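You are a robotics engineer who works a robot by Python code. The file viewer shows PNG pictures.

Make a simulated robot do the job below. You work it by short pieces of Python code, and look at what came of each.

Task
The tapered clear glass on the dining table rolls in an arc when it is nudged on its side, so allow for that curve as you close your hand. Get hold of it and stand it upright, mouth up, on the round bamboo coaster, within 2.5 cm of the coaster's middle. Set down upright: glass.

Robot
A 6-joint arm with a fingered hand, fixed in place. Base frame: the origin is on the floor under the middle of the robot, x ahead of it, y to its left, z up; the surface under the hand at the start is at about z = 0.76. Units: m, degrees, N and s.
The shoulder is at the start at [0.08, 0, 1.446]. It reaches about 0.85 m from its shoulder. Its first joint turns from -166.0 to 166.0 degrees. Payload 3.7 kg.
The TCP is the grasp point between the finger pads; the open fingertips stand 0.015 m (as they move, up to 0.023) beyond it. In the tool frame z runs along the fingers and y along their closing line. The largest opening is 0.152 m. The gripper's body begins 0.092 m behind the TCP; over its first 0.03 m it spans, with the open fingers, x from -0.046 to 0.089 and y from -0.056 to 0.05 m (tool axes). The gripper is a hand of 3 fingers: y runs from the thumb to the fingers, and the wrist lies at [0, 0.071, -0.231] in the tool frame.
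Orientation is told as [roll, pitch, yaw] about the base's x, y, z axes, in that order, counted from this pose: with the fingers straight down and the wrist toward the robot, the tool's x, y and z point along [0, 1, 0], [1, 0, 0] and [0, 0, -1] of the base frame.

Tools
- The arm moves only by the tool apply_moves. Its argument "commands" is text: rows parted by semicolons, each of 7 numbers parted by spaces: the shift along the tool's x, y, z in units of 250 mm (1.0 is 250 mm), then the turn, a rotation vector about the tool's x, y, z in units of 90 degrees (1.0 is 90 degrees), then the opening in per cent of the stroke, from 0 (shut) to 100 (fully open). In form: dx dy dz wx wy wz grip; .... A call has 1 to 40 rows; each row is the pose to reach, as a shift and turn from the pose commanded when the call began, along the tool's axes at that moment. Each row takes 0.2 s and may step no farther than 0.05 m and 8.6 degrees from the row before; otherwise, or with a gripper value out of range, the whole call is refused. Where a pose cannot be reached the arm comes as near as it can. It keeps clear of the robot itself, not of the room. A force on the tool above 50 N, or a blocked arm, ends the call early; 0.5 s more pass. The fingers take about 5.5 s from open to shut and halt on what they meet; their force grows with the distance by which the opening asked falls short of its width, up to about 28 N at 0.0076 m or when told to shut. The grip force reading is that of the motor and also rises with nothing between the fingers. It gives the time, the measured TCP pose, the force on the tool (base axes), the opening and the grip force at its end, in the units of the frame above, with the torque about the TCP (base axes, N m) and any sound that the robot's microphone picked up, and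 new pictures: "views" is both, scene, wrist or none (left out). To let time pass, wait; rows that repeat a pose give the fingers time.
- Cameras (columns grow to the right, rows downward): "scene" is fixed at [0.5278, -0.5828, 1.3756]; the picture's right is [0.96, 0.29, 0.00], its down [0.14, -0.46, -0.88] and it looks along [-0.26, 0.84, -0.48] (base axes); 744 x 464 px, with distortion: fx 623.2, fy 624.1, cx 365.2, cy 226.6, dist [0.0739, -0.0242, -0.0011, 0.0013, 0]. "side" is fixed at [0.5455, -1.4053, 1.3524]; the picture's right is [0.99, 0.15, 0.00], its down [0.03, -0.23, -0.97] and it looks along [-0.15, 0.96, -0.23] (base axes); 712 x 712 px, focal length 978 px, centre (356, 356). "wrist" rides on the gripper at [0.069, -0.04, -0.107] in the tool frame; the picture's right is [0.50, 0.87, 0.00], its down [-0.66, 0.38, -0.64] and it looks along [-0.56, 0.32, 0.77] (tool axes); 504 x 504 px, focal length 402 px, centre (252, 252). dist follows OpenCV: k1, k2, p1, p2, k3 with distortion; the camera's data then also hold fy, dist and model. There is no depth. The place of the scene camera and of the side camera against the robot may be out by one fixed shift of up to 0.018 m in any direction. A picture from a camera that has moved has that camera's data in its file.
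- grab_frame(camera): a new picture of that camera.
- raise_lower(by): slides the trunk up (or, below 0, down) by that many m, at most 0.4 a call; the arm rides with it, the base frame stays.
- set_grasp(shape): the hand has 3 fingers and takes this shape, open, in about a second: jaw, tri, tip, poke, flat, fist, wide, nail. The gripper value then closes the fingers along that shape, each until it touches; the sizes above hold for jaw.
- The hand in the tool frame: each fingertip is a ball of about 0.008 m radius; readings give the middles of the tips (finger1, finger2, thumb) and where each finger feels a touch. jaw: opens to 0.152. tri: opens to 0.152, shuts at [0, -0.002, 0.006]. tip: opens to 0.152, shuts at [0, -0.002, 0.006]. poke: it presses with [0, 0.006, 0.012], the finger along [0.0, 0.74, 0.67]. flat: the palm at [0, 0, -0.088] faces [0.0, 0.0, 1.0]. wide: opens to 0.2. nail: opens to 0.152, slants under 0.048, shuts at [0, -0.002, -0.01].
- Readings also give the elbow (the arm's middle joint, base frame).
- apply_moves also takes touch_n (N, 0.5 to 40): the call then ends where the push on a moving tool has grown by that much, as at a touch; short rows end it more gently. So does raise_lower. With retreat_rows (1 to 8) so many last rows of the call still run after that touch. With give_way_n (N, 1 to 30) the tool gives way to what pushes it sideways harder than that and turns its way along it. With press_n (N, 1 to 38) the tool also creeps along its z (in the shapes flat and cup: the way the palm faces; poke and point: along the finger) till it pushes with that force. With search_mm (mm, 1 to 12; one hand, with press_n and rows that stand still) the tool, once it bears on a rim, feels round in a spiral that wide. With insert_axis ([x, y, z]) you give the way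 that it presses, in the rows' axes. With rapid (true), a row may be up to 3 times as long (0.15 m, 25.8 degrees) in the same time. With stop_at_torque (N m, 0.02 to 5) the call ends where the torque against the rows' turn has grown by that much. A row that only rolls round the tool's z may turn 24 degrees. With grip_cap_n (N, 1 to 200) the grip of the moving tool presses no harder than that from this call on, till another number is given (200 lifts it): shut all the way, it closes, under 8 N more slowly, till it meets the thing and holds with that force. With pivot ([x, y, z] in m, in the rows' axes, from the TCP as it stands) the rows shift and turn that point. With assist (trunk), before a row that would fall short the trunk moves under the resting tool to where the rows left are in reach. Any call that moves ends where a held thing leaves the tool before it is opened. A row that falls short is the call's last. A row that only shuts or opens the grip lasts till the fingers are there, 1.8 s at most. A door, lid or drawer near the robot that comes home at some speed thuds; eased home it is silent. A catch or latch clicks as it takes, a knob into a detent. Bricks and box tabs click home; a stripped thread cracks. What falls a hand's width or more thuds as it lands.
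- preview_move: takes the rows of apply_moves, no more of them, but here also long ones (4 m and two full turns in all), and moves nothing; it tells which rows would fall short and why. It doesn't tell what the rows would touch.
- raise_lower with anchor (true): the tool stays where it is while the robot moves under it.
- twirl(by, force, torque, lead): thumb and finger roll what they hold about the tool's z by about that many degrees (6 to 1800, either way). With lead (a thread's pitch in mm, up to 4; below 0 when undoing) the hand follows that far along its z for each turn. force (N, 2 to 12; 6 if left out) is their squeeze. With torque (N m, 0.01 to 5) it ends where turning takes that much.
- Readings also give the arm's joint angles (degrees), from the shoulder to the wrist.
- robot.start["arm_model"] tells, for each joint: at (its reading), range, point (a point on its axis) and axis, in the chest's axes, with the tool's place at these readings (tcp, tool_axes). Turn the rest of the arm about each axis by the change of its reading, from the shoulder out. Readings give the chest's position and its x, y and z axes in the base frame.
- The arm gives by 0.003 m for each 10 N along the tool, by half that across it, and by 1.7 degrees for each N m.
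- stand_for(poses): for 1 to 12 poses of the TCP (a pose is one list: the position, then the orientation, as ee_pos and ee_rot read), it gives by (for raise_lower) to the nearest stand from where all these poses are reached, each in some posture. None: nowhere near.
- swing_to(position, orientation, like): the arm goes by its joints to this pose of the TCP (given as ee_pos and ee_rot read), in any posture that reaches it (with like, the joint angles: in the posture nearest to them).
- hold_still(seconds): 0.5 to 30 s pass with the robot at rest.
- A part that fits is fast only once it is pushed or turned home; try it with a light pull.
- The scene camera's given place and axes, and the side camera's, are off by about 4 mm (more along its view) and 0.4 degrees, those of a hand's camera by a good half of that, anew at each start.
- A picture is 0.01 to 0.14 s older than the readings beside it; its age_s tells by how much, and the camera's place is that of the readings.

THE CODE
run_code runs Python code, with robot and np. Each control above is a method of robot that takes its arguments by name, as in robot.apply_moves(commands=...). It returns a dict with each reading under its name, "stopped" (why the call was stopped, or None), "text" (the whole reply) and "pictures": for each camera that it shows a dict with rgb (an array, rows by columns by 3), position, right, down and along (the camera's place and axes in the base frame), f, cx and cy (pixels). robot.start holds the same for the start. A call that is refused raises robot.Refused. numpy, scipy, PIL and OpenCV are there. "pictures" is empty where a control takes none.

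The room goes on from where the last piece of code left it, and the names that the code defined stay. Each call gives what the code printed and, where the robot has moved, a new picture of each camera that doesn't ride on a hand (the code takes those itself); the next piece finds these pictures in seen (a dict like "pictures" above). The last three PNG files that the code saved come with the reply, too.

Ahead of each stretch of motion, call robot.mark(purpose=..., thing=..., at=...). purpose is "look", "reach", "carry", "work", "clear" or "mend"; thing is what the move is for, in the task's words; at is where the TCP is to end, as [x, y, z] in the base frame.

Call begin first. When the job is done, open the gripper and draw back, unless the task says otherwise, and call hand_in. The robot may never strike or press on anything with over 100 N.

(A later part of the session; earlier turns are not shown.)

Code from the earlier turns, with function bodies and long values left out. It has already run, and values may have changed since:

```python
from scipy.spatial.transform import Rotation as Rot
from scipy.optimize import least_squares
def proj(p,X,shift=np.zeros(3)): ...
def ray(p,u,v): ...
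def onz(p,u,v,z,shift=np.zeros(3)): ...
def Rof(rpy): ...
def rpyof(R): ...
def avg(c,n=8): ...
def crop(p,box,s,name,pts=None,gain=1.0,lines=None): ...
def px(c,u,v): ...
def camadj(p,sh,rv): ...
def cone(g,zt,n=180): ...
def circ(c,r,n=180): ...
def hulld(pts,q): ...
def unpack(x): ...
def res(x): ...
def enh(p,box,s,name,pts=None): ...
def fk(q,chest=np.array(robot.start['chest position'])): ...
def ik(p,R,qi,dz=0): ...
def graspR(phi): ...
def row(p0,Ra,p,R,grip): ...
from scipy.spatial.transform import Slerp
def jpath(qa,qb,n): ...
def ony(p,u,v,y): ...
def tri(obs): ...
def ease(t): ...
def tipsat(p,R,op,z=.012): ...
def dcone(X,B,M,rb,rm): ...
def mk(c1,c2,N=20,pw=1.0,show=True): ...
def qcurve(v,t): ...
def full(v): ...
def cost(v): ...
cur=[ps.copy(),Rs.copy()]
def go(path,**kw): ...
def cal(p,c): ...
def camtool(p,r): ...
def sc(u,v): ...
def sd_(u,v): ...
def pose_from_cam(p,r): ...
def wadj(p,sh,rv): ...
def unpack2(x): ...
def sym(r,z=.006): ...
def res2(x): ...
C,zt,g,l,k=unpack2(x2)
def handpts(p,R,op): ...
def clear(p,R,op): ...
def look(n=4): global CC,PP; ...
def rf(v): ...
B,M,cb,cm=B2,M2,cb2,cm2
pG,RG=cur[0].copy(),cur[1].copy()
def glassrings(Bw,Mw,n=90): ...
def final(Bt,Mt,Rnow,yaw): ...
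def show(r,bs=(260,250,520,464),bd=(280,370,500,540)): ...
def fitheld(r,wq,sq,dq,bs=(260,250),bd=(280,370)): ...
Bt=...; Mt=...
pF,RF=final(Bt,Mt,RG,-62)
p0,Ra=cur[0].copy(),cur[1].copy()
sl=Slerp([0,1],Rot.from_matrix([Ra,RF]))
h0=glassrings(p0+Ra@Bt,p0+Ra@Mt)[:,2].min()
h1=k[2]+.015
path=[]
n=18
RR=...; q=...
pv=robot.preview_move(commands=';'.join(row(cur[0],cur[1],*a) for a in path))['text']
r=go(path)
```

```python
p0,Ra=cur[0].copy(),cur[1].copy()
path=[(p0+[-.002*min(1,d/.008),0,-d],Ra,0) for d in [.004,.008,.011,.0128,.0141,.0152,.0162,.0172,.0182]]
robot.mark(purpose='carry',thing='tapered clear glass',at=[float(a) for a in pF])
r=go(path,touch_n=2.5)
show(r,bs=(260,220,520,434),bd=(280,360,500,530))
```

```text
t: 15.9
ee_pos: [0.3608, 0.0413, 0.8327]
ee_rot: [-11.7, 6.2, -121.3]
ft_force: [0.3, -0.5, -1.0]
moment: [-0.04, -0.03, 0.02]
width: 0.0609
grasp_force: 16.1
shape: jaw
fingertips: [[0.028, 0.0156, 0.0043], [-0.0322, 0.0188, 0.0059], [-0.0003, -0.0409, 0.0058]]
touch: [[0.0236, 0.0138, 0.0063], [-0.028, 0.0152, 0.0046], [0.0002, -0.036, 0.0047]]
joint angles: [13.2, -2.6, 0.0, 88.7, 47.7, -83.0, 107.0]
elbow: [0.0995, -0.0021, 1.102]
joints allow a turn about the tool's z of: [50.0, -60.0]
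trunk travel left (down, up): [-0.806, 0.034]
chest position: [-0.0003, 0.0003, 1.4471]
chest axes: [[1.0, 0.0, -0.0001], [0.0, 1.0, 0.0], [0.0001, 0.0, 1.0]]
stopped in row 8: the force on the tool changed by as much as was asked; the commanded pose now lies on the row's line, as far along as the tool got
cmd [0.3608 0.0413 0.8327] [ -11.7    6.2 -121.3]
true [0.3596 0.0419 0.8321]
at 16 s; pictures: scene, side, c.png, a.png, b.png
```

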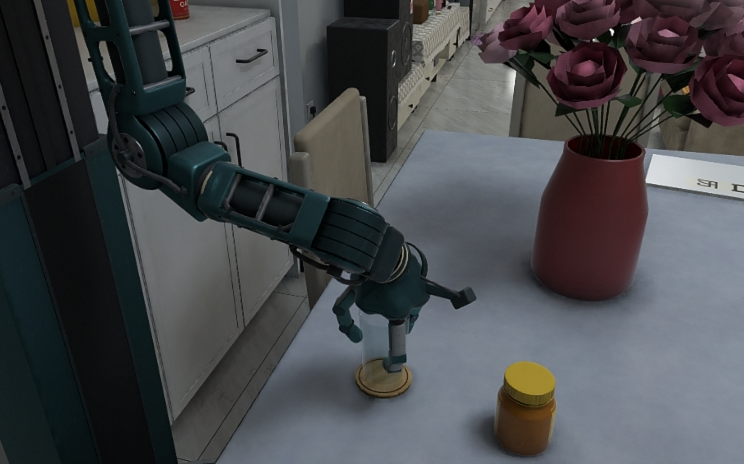

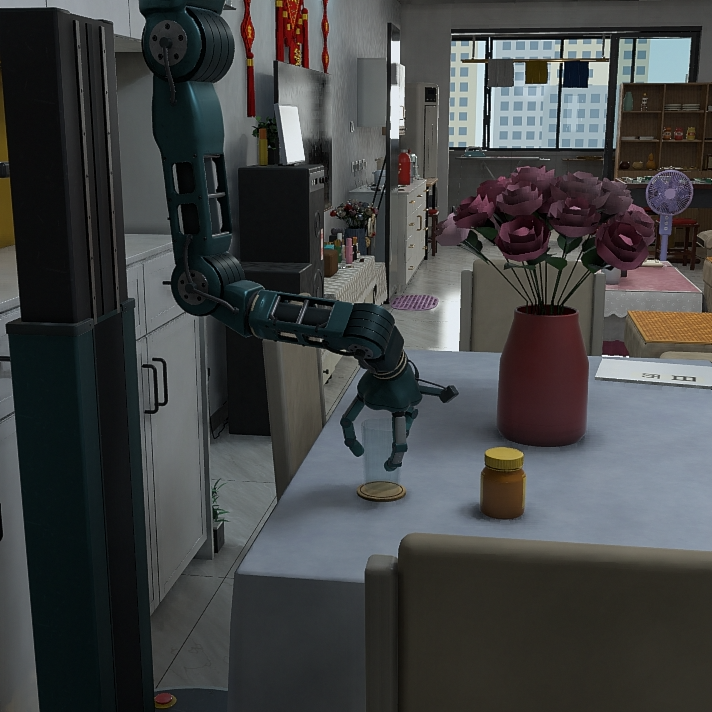

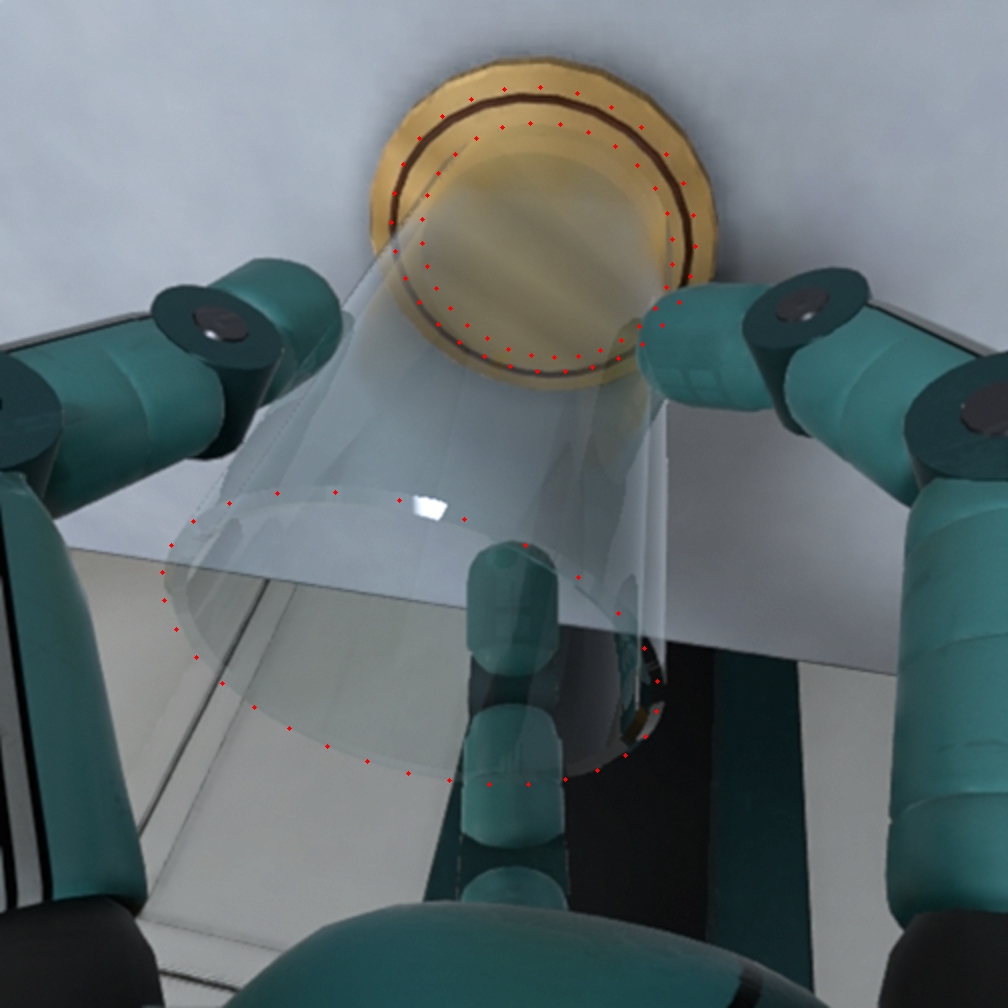

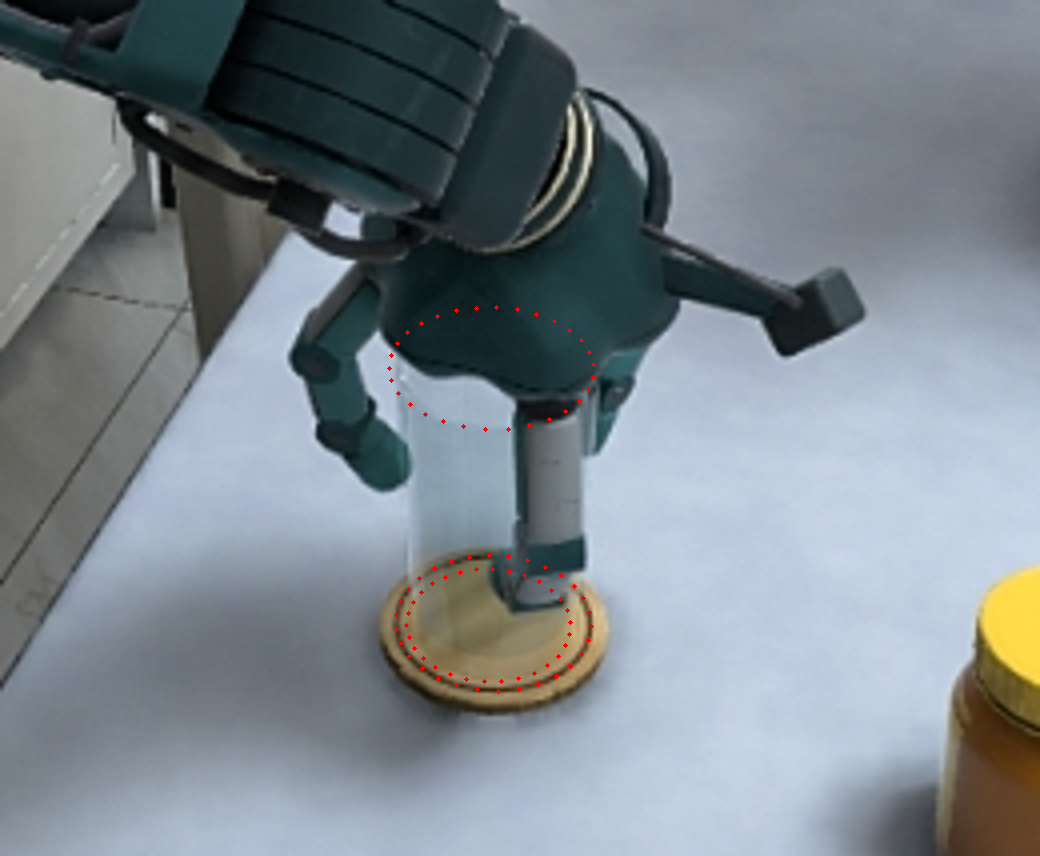

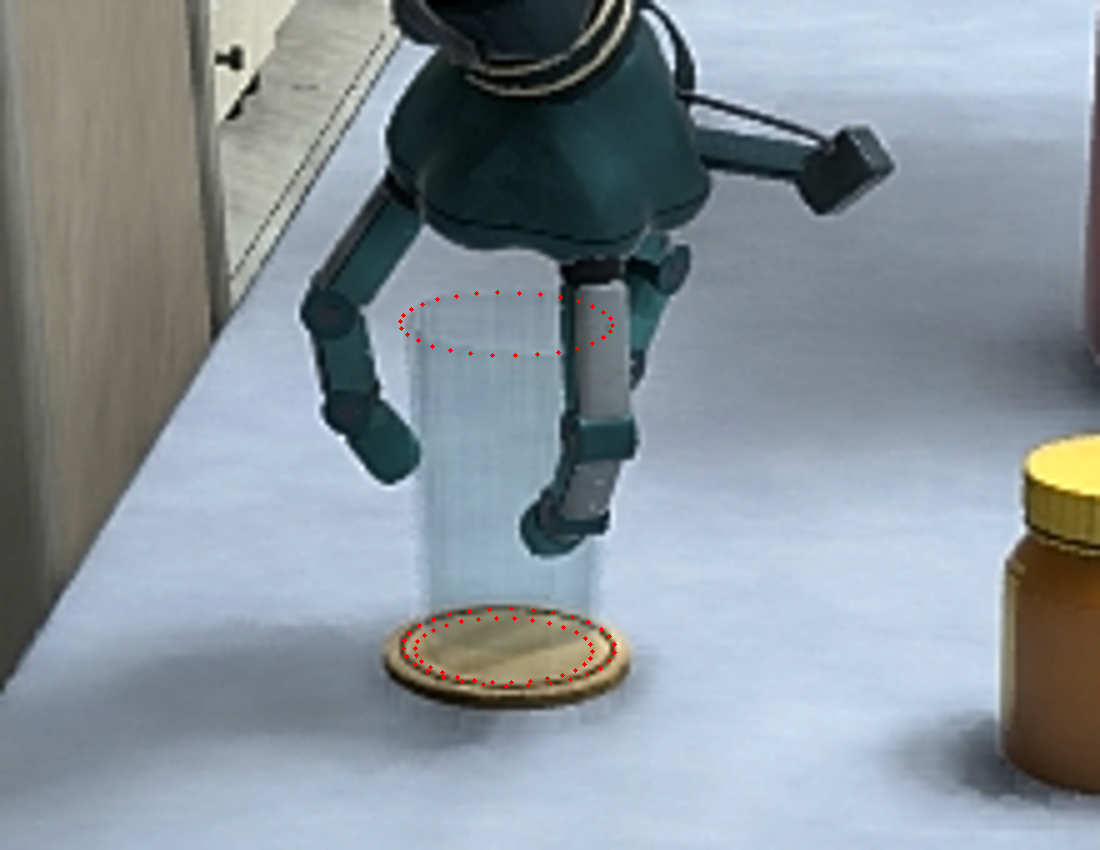

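```python
cur[0]=np.array([.360,.0418,.8323])
p0,Ra=cur[0].copy(),cur[1].copy()
B,M=p0+Ra@Bt,p0+Ra@Mt
path=[(p0,Ra,46),(p0,Ra,60)]
n=10
for i in range(1,n+1):
    t=ease(i/n);path.append((p0+np.array([-.002,.004,0])*min(1,t*3)+[0,0,.125*t],Ra,min(90,60+3.3*i)))
for a in path: print(a[0],a[2],clear(*a))
pv=robot.preview_move(commands=';'.join(row(cur[0],cur[1],*a) for a in path))['text'];print(pv)
assert pv.startswith('every') and min(clear(*a)[0] for a in path[1:])>.006
robot.mark(purpose='clear',thing='tapered clear glass',at=[float(a) for a in path[-1][0]])
r=go(path)
look()
G=glassrings(k[:3],k[:3]+[0,0,g[3]],16)
crop(PP['wrist'],(0,0,504,504),2,'c.png',None,1.5)
enh(PP['scene'],(330,280,440,410),7,'a.png',proj(CC['scene'],G))
enh(PP['side'],(335,400,435,510),8,'b.png',proj(CC['side'],G))
```

```text
[0.36   0.0418 0.8323] 46 [-0.0021  0.042   0.0472]
[0.36   0.0418 0.8323] 60 [0.0084 0.0422 0.0448]
[0.3598 0.0421 0.8358] 63.3 [0.0109 0.0457 0.0477]
[0.3594 0.043  0.8453] 66.6 [0.0133 0.0545 0.0566]
[0.3587 0.0444 0.8593] 69.9 [0.0159 0.0676 0.0701]
[0.358  0.0458 0.8763] 73.2 [0.0186 0.0836 0.0865]
[0.358  0.0458 0.8948] 76.5 [0.0234 0.1016 0.1044]
[0.358  0.0458 0.9133] 79.8 [0.0298 0.1196 0.1224]
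[0.358  0.0458 0.9303] 83.1 [0.0411 0.1362 0.1388]
[0.358  0.0458 0.9443] 86.4 [0.0525 0.1498 0.1522]
[0.358  0.0458 0.9538] 89.7 [0.061  0.1591 0.1611]
[0.358  0.0458 0.9573] 90 [0.0639 0.1625 0.1646]
every row is in reach
fingertips at the last pose, as now bent (base frame): [[0.373, 0.019, 0.946], [0.321, 0.047, 0.957], [0.379, 0.081, 0.957]]
t: 19.8
ee_pos: [0.3571, 0.0459, 0.9571]
ee_rot: [-11.6, 6.4, -121.2]
ft_force: [0.2, -0.6, 1.0]
moment: [-0.01, -0.02, 0.03]
width: 0.1359
grasp_force: 0.1
shape: jaw
fingertips: [[0.0658, 0.0384, 0.0066], [-0.0668, 0.0373, 0.0056], [-0.0002, -0.0767, 0.0067]]
joint angles: [12.7, -2.6, 0.0, 115.9, 48.4, -101.0, 127.4]
elbow: [0.0995, -0.0021, 1.102]
joints allow a turn about the tool's z of: [40.0, -20.0]
trunk travel left (down, up): [-0.806, 0.034]
chest position: [-0.0004, 0.0003, 1.4471]
chest axes: [[1.0, 0.0, 0.0], [0.0, 1.0, 0.0], [0.0, 0.0, 1.0]]
cmd [0.358  0.0458 0.9573] [ -11.7    6.2 -121.3]
at 20 s; pictures: scene, side, c.png, a.png, b.png
```

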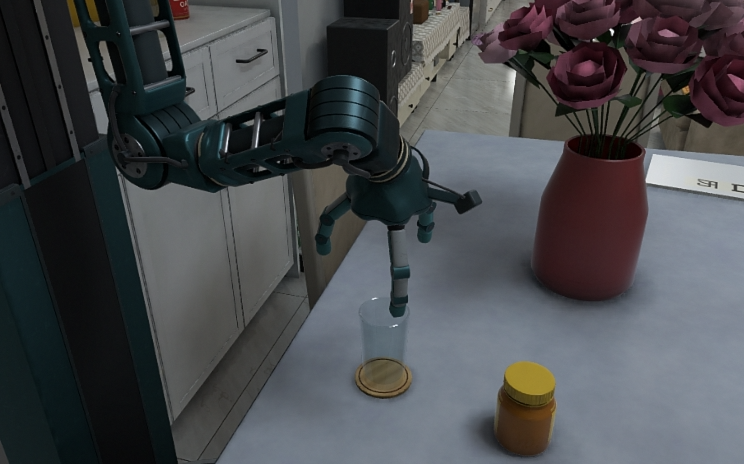

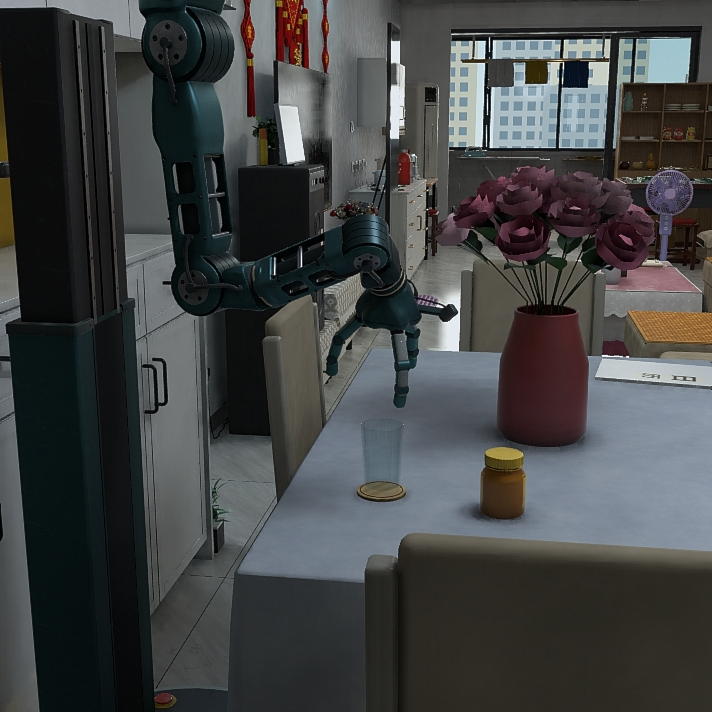

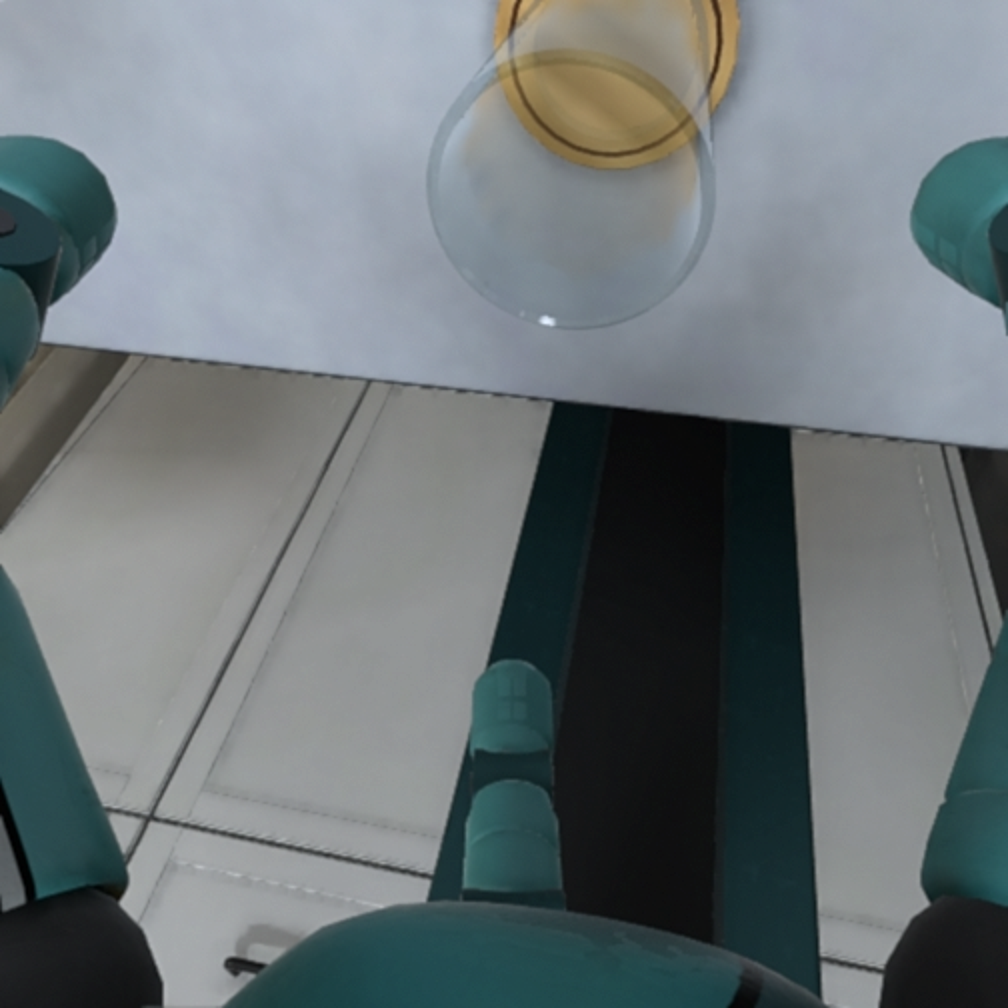

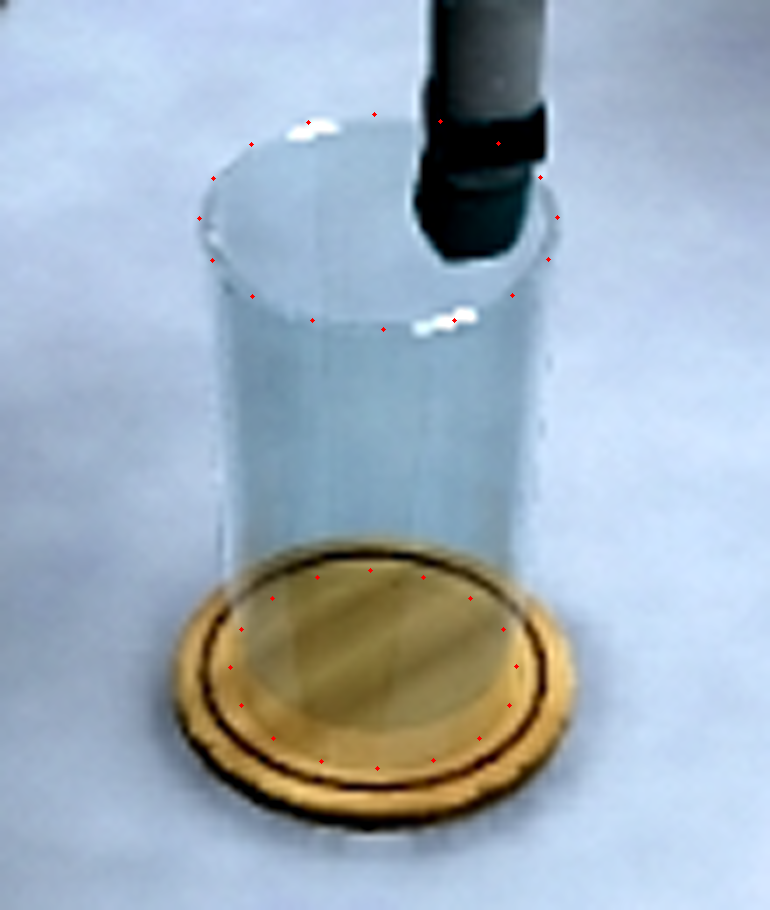

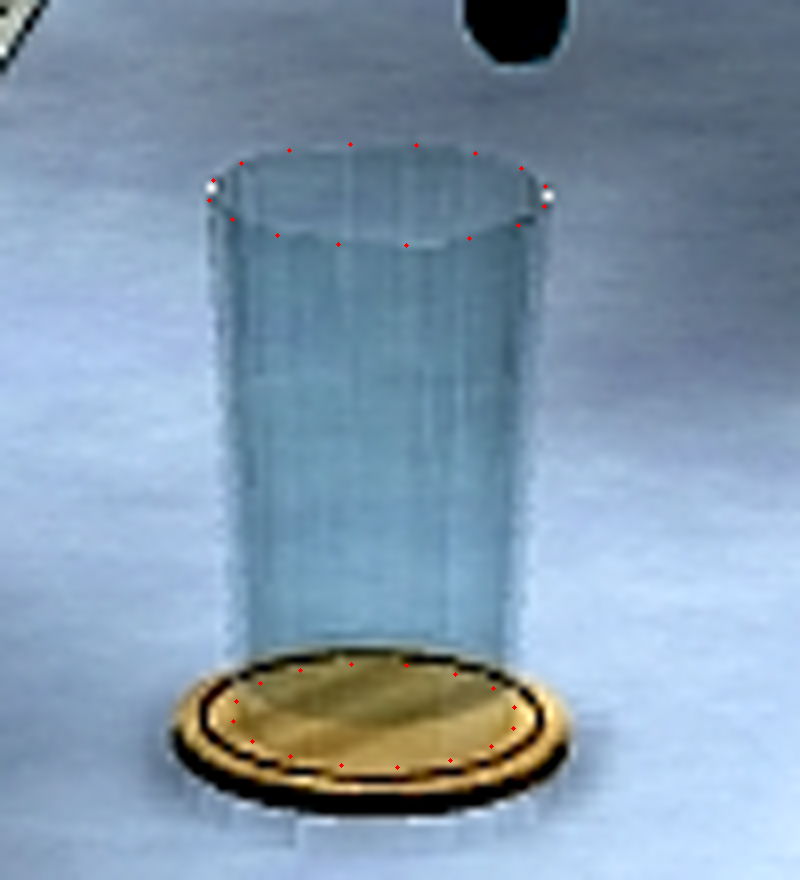

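Request:
hand_in()

```text
Handed in.
```

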